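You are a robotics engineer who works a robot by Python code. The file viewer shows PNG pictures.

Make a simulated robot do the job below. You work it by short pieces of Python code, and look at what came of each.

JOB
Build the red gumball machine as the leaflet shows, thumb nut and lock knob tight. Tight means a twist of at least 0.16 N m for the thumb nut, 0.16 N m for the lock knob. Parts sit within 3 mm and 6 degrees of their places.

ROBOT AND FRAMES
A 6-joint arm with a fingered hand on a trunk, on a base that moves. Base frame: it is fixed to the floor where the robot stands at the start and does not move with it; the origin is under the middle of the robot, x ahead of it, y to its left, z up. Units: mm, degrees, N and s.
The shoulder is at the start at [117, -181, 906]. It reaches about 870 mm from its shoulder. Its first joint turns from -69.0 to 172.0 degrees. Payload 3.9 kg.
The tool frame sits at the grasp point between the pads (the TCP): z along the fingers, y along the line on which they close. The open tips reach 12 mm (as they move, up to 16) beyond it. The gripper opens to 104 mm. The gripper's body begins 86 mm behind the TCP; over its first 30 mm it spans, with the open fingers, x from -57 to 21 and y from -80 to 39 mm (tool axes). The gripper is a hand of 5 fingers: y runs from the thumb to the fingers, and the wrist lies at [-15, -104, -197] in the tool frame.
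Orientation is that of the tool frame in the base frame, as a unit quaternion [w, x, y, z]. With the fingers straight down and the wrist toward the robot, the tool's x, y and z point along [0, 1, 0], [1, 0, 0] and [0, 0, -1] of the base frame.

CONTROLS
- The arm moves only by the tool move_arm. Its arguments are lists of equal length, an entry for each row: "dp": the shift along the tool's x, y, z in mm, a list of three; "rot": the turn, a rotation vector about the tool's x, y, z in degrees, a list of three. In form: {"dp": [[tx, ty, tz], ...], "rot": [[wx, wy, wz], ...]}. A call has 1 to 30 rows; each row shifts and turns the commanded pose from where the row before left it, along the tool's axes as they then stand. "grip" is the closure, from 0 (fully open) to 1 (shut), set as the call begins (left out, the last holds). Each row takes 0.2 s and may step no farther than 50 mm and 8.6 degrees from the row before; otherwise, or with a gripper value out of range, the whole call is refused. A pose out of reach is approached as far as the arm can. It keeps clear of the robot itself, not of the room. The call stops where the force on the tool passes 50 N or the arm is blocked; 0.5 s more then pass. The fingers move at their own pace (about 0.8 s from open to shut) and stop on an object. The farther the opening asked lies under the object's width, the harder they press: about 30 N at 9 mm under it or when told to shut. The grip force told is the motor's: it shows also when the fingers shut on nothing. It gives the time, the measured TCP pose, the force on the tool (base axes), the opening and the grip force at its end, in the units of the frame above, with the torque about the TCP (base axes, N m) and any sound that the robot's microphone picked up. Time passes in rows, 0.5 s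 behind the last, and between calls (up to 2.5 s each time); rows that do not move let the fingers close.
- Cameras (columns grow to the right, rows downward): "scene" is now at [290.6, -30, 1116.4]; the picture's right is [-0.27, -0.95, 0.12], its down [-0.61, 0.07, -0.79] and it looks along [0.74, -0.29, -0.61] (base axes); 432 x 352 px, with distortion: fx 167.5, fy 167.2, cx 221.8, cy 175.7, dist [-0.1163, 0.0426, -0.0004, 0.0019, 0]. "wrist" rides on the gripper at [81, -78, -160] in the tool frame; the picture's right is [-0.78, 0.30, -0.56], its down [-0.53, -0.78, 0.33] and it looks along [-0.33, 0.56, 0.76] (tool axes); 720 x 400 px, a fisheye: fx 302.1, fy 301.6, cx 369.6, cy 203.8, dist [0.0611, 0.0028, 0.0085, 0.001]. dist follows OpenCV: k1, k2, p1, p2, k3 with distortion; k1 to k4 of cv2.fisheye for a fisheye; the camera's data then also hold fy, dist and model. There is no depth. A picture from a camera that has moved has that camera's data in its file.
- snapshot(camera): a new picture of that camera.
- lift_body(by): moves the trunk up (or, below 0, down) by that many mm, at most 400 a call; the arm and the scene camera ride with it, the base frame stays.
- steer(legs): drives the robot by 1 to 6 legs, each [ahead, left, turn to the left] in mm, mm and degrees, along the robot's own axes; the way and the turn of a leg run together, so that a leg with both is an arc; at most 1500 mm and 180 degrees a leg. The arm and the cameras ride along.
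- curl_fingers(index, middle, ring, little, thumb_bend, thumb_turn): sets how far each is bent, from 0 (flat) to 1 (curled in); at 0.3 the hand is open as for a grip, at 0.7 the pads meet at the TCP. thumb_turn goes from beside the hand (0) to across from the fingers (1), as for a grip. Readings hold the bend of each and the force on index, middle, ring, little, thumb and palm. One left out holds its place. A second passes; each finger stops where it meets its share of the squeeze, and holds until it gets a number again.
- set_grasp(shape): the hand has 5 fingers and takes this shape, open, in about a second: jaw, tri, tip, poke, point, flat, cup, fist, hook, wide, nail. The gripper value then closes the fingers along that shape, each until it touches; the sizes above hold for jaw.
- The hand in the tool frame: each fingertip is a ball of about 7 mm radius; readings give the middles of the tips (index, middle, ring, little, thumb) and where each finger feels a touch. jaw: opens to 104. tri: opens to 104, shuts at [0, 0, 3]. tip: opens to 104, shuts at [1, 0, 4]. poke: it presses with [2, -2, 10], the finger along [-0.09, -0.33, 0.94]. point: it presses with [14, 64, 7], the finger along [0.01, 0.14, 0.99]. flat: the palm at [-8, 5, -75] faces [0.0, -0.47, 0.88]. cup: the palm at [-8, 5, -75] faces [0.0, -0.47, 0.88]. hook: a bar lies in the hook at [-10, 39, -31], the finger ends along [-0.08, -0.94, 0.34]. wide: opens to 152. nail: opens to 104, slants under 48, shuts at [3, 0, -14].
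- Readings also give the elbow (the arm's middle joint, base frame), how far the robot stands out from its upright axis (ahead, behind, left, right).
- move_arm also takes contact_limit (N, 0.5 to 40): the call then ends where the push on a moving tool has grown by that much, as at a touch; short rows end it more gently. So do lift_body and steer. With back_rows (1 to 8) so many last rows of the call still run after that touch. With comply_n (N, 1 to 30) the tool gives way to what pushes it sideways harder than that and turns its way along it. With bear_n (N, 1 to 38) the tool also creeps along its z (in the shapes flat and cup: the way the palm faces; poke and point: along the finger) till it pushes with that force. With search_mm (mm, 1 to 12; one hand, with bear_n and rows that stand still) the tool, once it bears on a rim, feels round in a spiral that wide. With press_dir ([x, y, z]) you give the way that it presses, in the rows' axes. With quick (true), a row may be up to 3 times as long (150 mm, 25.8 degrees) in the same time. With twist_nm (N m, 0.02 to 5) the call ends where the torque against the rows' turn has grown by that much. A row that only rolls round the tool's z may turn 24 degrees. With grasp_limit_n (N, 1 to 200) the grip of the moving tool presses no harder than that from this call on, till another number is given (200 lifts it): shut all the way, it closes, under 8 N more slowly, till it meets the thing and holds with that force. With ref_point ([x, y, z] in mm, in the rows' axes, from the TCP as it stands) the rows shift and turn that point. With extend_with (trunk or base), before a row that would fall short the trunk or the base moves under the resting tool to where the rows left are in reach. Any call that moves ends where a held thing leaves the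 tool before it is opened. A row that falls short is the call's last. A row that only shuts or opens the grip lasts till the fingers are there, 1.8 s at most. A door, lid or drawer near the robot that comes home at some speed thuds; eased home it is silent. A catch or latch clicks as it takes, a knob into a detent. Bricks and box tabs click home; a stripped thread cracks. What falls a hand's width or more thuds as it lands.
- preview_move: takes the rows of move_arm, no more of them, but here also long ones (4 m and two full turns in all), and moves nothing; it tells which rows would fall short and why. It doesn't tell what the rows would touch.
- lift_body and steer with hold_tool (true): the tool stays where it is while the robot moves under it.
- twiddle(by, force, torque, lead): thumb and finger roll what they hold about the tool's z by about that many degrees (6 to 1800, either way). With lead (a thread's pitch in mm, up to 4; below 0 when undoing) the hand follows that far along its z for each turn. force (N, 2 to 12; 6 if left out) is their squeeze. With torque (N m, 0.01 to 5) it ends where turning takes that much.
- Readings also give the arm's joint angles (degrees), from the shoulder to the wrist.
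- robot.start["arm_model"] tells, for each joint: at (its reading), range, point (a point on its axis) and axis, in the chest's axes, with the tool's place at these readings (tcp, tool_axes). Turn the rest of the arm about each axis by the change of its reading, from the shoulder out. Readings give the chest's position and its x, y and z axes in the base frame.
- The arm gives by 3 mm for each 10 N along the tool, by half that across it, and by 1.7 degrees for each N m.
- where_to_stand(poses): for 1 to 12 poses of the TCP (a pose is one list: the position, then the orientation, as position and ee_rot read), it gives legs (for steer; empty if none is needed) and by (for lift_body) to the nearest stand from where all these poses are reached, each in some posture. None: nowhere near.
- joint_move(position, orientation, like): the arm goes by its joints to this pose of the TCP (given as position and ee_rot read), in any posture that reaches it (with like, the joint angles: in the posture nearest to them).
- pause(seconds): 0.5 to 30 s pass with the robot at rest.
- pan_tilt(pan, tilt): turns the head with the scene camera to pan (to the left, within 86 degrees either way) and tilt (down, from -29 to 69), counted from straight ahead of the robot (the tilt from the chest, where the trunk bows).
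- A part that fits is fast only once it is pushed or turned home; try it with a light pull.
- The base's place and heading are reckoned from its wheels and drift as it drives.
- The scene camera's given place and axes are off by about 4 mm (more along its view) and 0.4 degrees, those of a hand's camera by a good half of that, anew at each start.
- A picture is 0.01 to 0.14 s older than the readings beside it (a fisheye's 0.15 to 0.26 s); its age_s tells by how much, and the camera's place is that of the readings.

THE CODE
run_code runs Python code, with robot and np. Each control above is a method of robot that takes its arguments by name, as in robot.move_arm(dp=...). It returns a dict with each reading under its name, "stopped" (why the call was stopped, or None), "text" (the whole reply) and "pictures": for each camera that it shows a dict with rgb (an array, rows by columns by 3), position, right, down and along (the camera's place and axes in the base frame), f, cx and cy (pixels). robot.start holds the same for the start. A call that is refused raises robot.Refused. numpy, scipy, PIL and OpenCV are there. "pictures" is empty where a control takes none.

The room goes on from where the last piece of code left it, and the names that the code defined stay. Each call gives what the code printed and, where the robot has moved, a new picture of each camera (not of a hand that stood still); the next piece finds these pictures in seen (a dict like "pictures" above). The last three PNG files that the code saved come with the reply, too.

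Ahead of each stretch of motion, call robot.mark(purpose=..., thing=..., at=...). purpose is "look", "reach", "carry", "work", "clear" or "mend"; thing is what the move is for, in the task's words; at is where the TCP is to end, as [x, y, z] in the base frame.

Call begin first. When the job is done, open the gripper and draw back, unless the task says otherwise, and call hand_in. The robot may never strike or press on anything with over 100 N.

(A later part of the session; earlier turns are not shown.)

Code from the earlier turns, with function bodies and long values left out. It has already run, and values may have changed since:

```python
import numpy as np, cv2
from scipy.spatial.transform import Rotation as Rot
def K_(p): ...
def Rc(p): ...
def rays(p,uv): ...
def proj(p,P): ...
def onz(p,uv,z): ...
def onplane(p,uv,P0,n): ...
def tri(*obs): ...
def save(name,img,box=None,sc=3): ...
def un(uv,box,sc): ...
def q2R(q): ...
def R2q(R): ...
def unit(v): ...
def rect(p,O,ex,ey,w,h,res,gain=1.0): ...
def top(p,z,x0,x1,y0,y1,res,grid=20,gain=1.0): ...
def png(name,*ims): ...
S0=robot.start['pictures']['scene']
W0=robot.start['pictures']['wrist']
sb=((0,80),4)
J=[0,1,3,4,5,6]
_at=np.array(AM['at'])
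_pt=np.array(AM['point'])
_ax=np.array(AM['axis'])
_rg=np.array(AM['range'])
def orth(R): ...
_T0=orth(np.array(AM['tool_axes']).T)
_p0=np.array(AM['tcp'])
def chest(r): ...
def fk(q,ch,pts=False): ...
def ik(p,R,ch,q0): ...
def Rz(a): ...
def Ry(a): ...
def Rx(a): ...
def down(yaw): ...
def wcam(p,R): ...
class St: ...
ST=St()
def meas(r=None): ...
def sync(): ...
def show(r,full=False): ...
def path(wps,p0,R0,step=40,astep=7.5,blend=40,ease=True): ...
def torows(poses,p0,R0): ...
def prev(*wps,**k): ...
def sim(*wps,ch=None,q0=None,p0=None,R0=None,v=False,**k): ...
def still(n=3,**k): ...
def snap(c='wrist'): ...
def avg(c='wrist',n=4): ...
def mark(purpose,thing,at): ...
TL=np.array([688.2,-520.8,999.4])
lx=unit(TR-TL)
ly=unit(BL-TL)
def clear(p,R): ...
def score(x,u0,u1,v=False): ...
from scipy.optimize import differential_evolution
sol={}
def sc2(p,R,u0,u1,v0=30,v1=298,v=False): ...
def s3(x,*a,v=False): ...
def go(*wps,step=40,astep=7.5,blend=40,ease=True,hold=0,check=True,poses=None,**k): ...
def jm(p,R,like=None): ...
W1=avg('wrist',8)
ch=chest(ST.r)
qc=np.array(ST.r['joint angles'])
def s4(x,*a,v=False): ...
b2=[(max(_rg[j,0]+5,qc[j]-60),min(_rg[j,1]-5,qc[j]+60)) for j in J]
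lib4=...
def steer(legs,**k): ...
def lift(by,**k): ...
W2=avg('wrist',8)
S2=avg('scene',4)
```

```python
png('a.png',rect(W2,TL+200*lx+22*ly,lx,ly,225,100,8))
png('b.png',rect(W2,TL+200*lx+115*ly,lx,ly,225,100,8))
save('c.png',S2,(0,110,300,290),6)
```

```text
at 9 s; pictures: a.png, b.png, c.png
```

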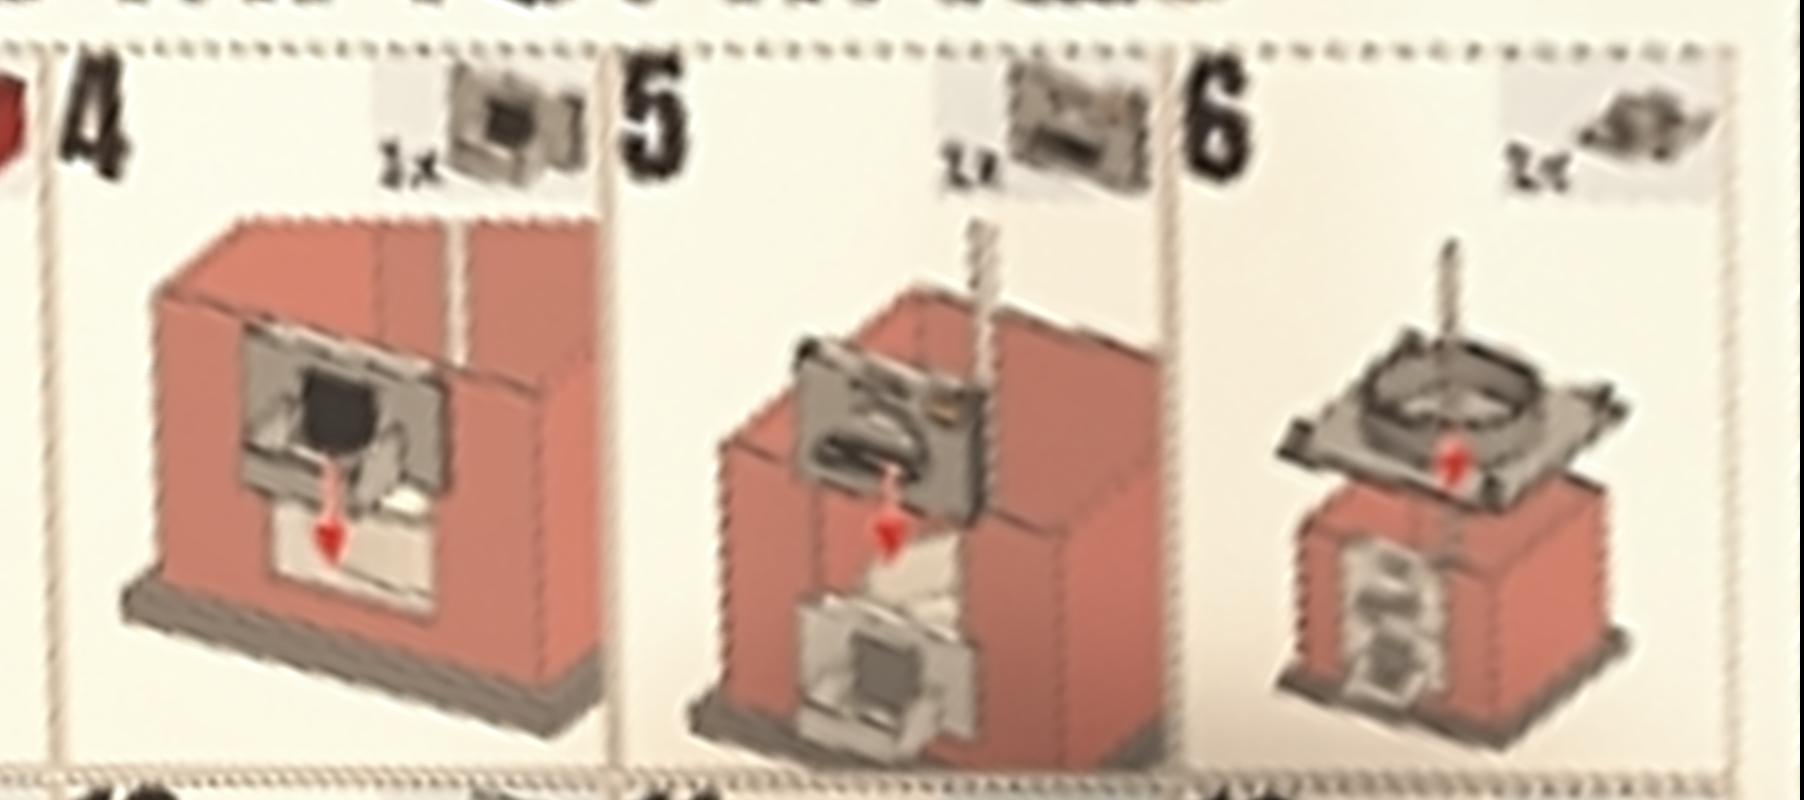

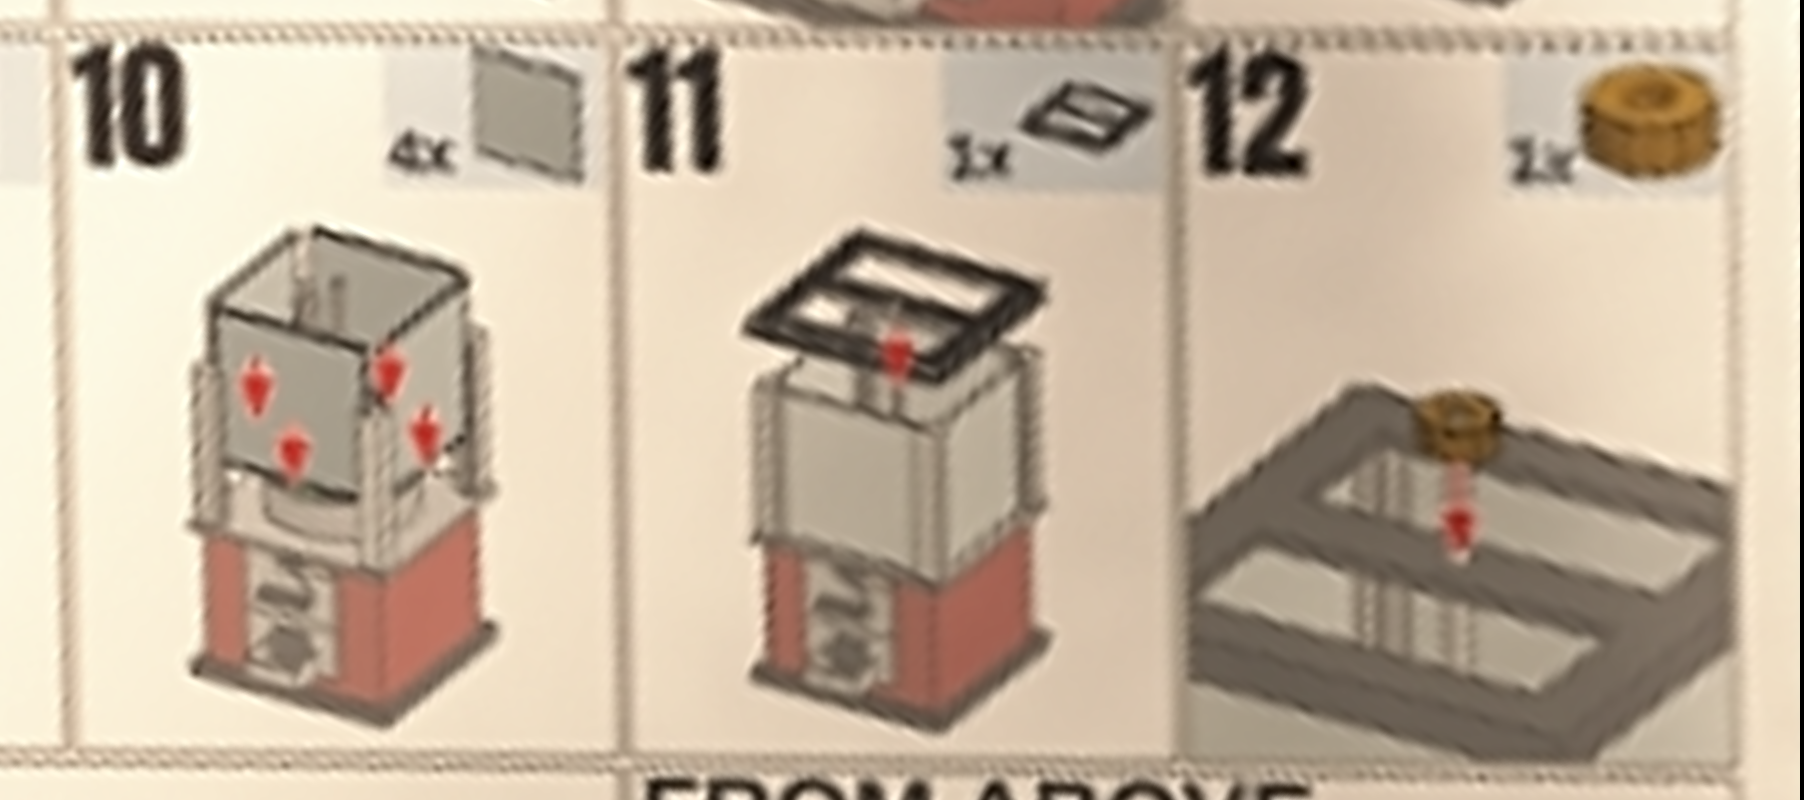

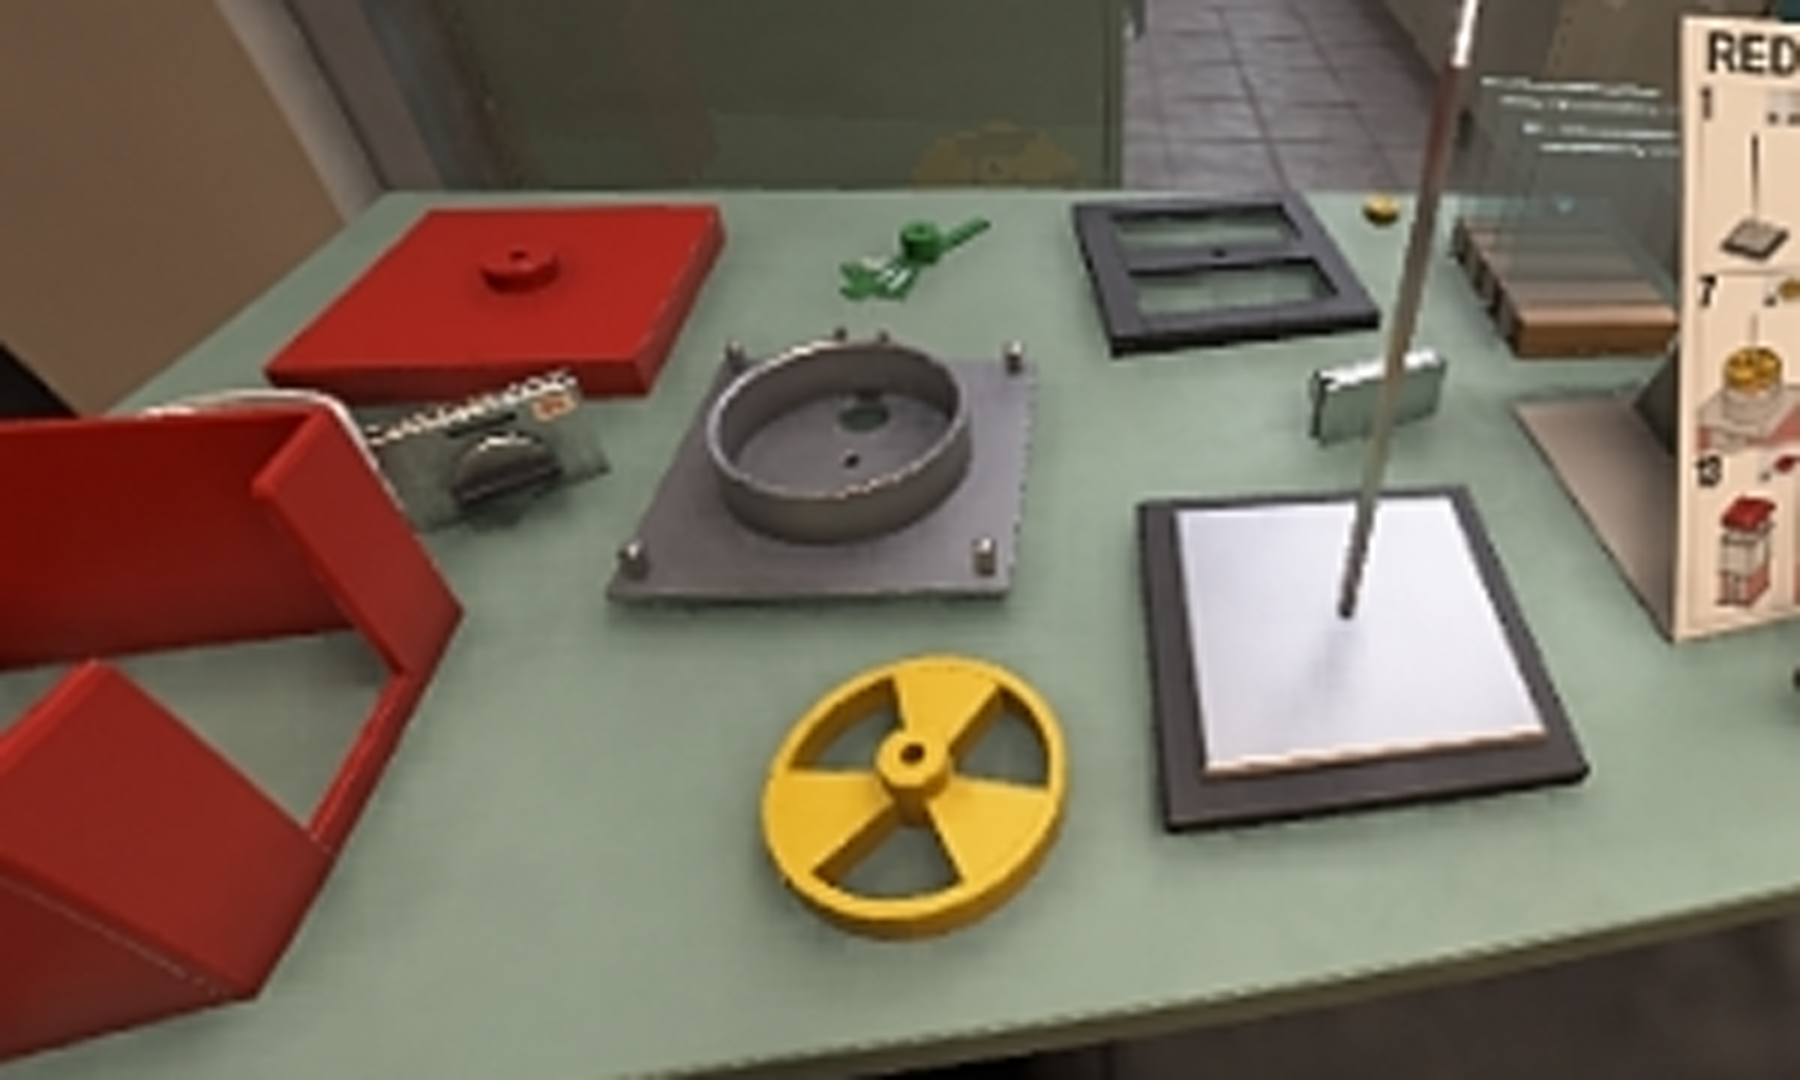

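```python
import time
def fkv(Q,ch):
    Q=np.atleast_2d(Q); n=len(Q); R=np.tile(np.eye(3),(n,1,1)); t=np.zeros((n,3)); P=[];A=[]
    for i,j in enumerate(J):
        a=unit(_ax[j]); P.append(R@_pt[j]+t); A.append(R@a)
        th=np.radians(Q[:,i]-_at[j]); Kx=np.array([[0,-a[2],a[1]],[a[2],0,-a[0]],[-a[1],a[0],0]])
        Rj=np.eye(3)+np.sin(th)[:,None,None]*Kx+(1-np.cos(th))[:,None,None]*(Kx@Kx)
        t=t+np.einsum('nij,nj->ni',R,_pt[j]-Rj@_pt[j]); R=R@Rj
    p=ch[0]+(R@_p0+t)@ch[1].T; Rt=ch[1]@R@_T0
    return p,Rt,ch[0]+np.stack(P,1)@ch[1].T,np.stack(A,1)@ch[1].T
def ikv(p,R,ch,Q,it=40):
    Q=np.array(Q,float).reshape(-1,6).copy(); lo,hi=_rg[J,0],_rg[J,1]
    for k in range(it):
        a,b,P,A=fkv(Q,ch)
        e=np.c_[p-a,200*Rot.from_matrix(R@b.transpose(0,2,1)).as_rotvec()]
        Jm=np.concatenate([np.cross(A,a[:,None]-P),200*A],2).transpose(0,2,1)
        lam=(0.02*(e**2).sum(1)+1.0)[:,None,None]*np.eye(6)
        d=np.degrees(np.linalg.solve(Jm.transpose(0,2,1)@Jm+lam,(Jm.transpose(0,2,1)@e[...,None]))[...,0])
        Q=np.clip(Q+np.clip(d,-25,25),lo,hi)
    return Q,np.linalg.norm(e,axis=1),np.linalg.svd(Jm,compute_uv=False)[:,-1]
_rs=np.random.RandomState(0); SEEDS=_rs.uniform(_rg[J,0],_rg[J,1],(60,6))
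def allik(p,R,ch):
    Q,e,s=ikv(np.array(p,float),R,ch,SEEDS,60); out=[]
    for q,ee,ss in zip(Q,e,s):
        if ee<0.5 and not any(np.abs(q-o[0]).max()<3 for o in out): out.append((q,ss))
    return out
for cz,tilt in [(1080,12),(1200,5),(1320,0)]:
    c=(np.array([150.,0,cz]),Ry(tilt)); print('chest',cz)
    for z in(760,1100,1220):
        for yaw in(-90,-45,0,45,90,135):
            print('  z',z,'yaw',yaw,[(list(map(int,q)),int(s)) for q,s in allik([570,-356,z],down(yaw),c)])
```

```text
chest 1080
  z 760 yaw -90 []
  z 760 yaw -45 [([-33, 120, 134, 30, -62, 137], 59), ([16, 19, 126, -7, -105, 44], 53), ([16, 57, 122, -151, 97, -115], 52)]
  z 760 yaw 0 [([-13, 103, 113, -118, 31, -132], 5), ([-7, 94, 113, -117, 38, -140], 6)]
  z 760 yaw 45 [([-22, 98, 98, -44, 29, 112], 27), ([5, 71, 95, -81, 58, 131], 32)]
  z 760 yaw 90 [([-40, 121, 87, -6, 53, 51], 66), ([29, 51, 101, 92, -103, -67], 60), ([32, 49, 76, -95, 105, 88], 69)]
  z 760 yaw 135 [([-50, 138, 75, -10, 74, 19], 76)]
  z 1100 yaw -90 []
  z 1100 yaw -45 [([17, 144, 104, -68, 63, -116], 90)]
  z 1100 yaw 0 [([28, 132, 123, 115, -50, 32], 37), ([25, 122, 101, -62, 60, -168], 67)]
  z 1100 yaw 45 [([16, 137, 100, 163, -59, -45], 54), ([15, 119, 89, -33, 68, 130], 67)]
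  z 1100 yaw 90 [([-4, 131, 75, -10, 91, 77], 81)]
  z 1100 yaw 135 []
  z 1220 yaw -90 []
  z 1220 yaw -45 []
  z 1220 yaw 0 []
  z 1220 yaw 45 [([11, 135, 73, -15, 80, 123], 80)]
  z 1220 yaw 90 [([-7, 142, 53, 0, 110, 78], 67)]
  z 1220 yaw 135 []
chest 1200
  z 760 yaw -90 [([12, 3, 97, -33, -102, 81], 104)]
  z 760 yaw -45 [([0, 13, 112, -13, -81, 48], 84)]
  z 760 yaw 0 [([-9, 36, 116, 25, -61, 17], 68), ([-8, 57, 102, -132, 47, -166], 62), ([-63, 120, 104, -32, -26, 150], 35)]
  z 760 yaw 45 [([-2, 49, 107, 69, -62, -36], 65), ([-61, 126, 108, 87, 17, -4], 21), ([-64, 135, 85, -125, -28, -137], 57), ([0, 51, 82, -95, 60, 118], 73)]
  z 760 yaw 90 [([18, 39, 88, 76, -100, -83], 73), ([20, 41, 63, -104, 96, 73], 75)]
  z 760 yaw 135 []
  z 1100 yaw -90 []
  z 1100 yaw -45 [([3, 128, 140, 74, -66, 107], 44), ([0, 136, 116, -88, 56, -95], 74)]
  z 1100 yaw 0 []
  z 1100 yaw 45 [([11, 96, 97, -58, 66, 139], 24), ([33, 74, 96, -80, 88, 147], 23)]
  z 1100 yaw 90 [([-16, 121, 85, -19, 77, 75], 72)]
  z 1100 yaw 135 [([-30, 137, 74, -16, 97, 30], 85)]
  z 1220 yaw -90 []
  z 1220 yaw -45 [([10, 144, 105, -69, 63, -115], 90)]
  z 1220 yaw 0 [([21, 130, 124, 113, -51, 33], 36), ([18, 121, 102, -63, 60, -168], 65)]
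  z 1220 yaw 45 [([10, 136, 101, 162, -58, -44], 52), ([9, 118, 90, -34, 68, 131], 66)]
  z 1220 yaw 90 [([-11, 130, 75, -10, 91, 77], 81)]
  z 1220 yaw 135 [([-24, 143, 63, -12, 114, 32], 81)]
chest 1320
  z 760 yaw -90 [([6, 2, 75, -34, -82, 94], 103), ([5, 18, 86, 161, 91, -92], 101)]
  z 760 yaw -45 [([-6, 9, 89, -20, -58, 54], 88)]
  z 760 yaw 0 [([-10, 22, 95, 20, -47, 2], 82), ([-9, 38, 81, -134, 37, 171], 49)]
  z 760 yaw 45 [([-1, 32, 85, 63, -61, -56], 77), ([1, 36, 61, -100, 56, 97], 73)]
  z 760 yaw 90 [([18, 27, 62, 62, -92, -103], 60), ([21, 32, 36, -114, 86, 53], 53)]
  z 760 yaw 135 [([36, 17, 35, 33, -106, -149], 26), ([41, 27, 13, -148, 97, 12], 14)]
  z 1100 yaw -90 []
  z 1100 yaw -45 [([-23, 114, 140, 46, -70, 120], 44), ([-25, 140, 120, -109, 45, -68], 49), ([17, 62, 124, -140, 108, -115], 43)]
  z 1100 yaw 0 []
  z 1100 yaw 45 []
  z 1100 yaw 90 [([25, 57, 104, 103, -107, -58], 55), ([-36, 117, 88, -18, 63, 65], 64), ([29, 52, 80, -90, 113, 97], 66)]
  z 1100 yaw 135 [([-48, 136, 77, -16, 83, 25], 81)]
  z 1220 yaw -90 []
  z 1220 yaw -45 [([-1, 127, 140, 73, -66, 108], 44), ([-4, 136, 116, -88, 56, -95], 73)]
  z 1220 yaw 0 []
  z 1220 yaw 45 [([6, 95, 98, -59, 66, 139], 22), ([26, 75, 96, -79, 87, 147], 21)]
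  z 1220 yaw 90 [([-21, 121, 85, -19, 76, 75], 71)]
  z 1220 yaw 135 [([-35, 137, 75, -16, 97, 30], 85)]
at 9 s; pictures: none, as the robot has not moved
```

```python
mark('reach','tray',ST.p+[0,0,230])
lift(230)
S3=avg('scene',4)
save('a.png',S3,(0,140,300,330),6)
print(S3['position'])
```

```text
t 12.5 stop None | p [ 556.  -878.2 1205.1] err [0. 0. 0.] rerr [0. 0. 0.] | F [0.3, -0.3, 0.5] M [0.01, -0.03, 0.01] | w 103.7 gf 0.0 [0.0, 0.0, 0.1, 0.1, 0.0, 0.0] | q [-22.4, 112.2, 0.0, 48.6, 14.1, 39.9, 67.8]
   chest [-7.7, -194.9, 1178.0] [[0.9965, 0.0019, -0.0838], [-0.0017, 1.0, 0.0023], [0.0838, -0.0021, 0.9965]] [-280.0, 177.0]
[ 124.4 -223.2 1429.6]
at 12 s; pictures: scene, wrist, a.png
```

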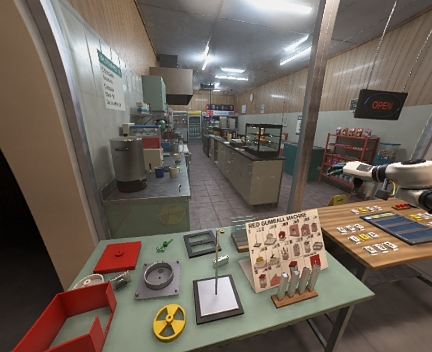

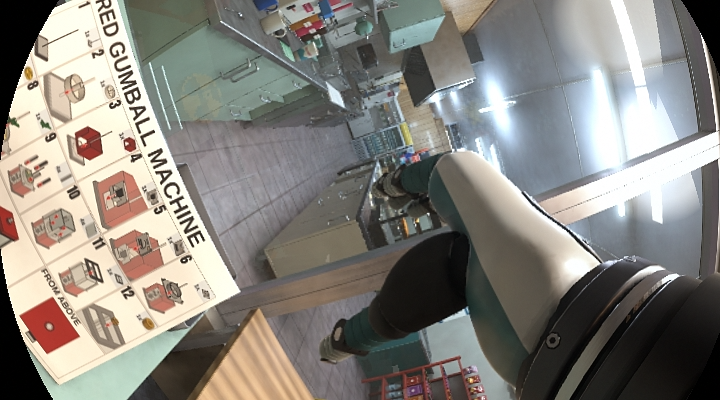

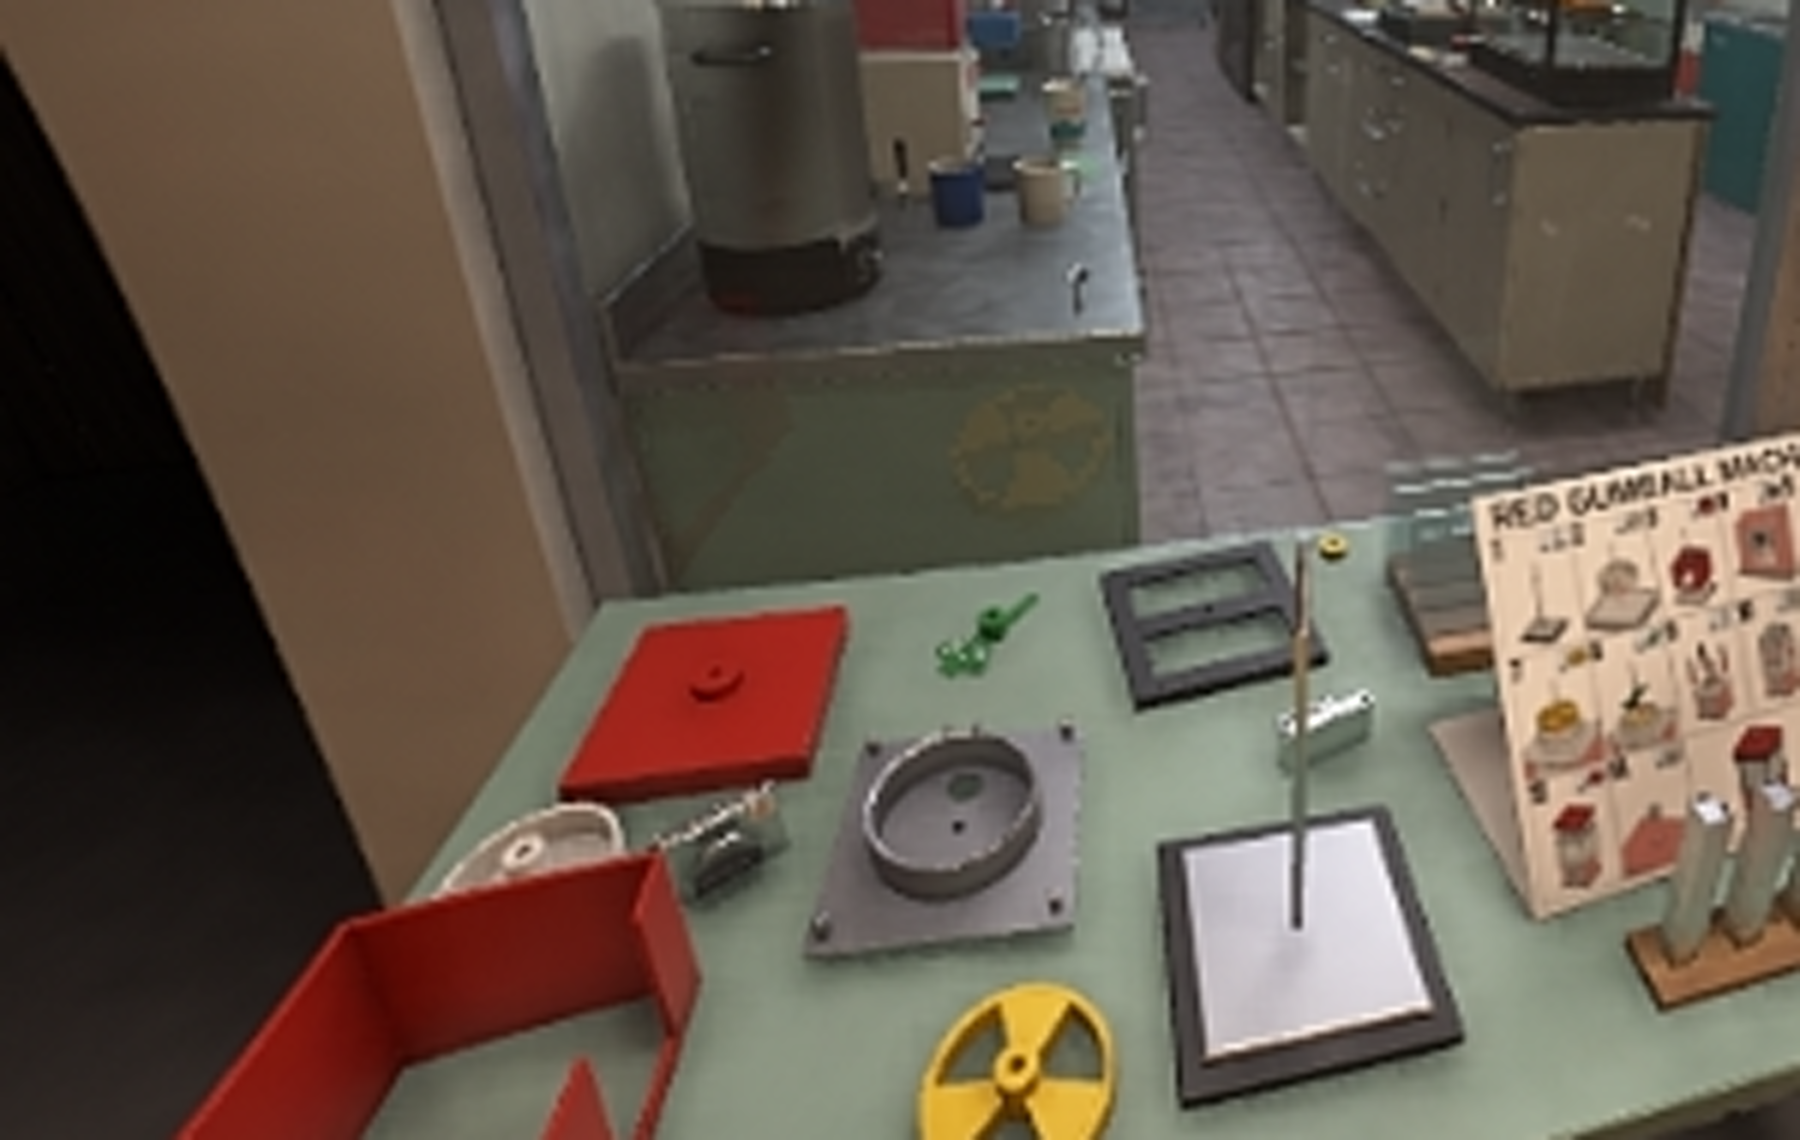

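```python
W3=avg('wrist',4)
save('a.png',W3,(60,200,300,400),6)
save('b.png',S3,(200,190,400,340),8)
save('c.png',W1,(0,0,330,160),5)
ws=((0,140),6)
print(tri((S3,un((1030,425),*ws)),(S0,un((728,222),*sb))))
print(tri((S3,un((520,853),*ws)),(S3,un((520,853),*ws))) if 0 else onz(S3,un((520,853),*ws),775))
```

```text
(array([2257.07, -178.06,  215.96]), [6.1, 6.1])
[749.25 177.26 775.  ]
at 12 s; pictures: a.png, b.png, c.png
```

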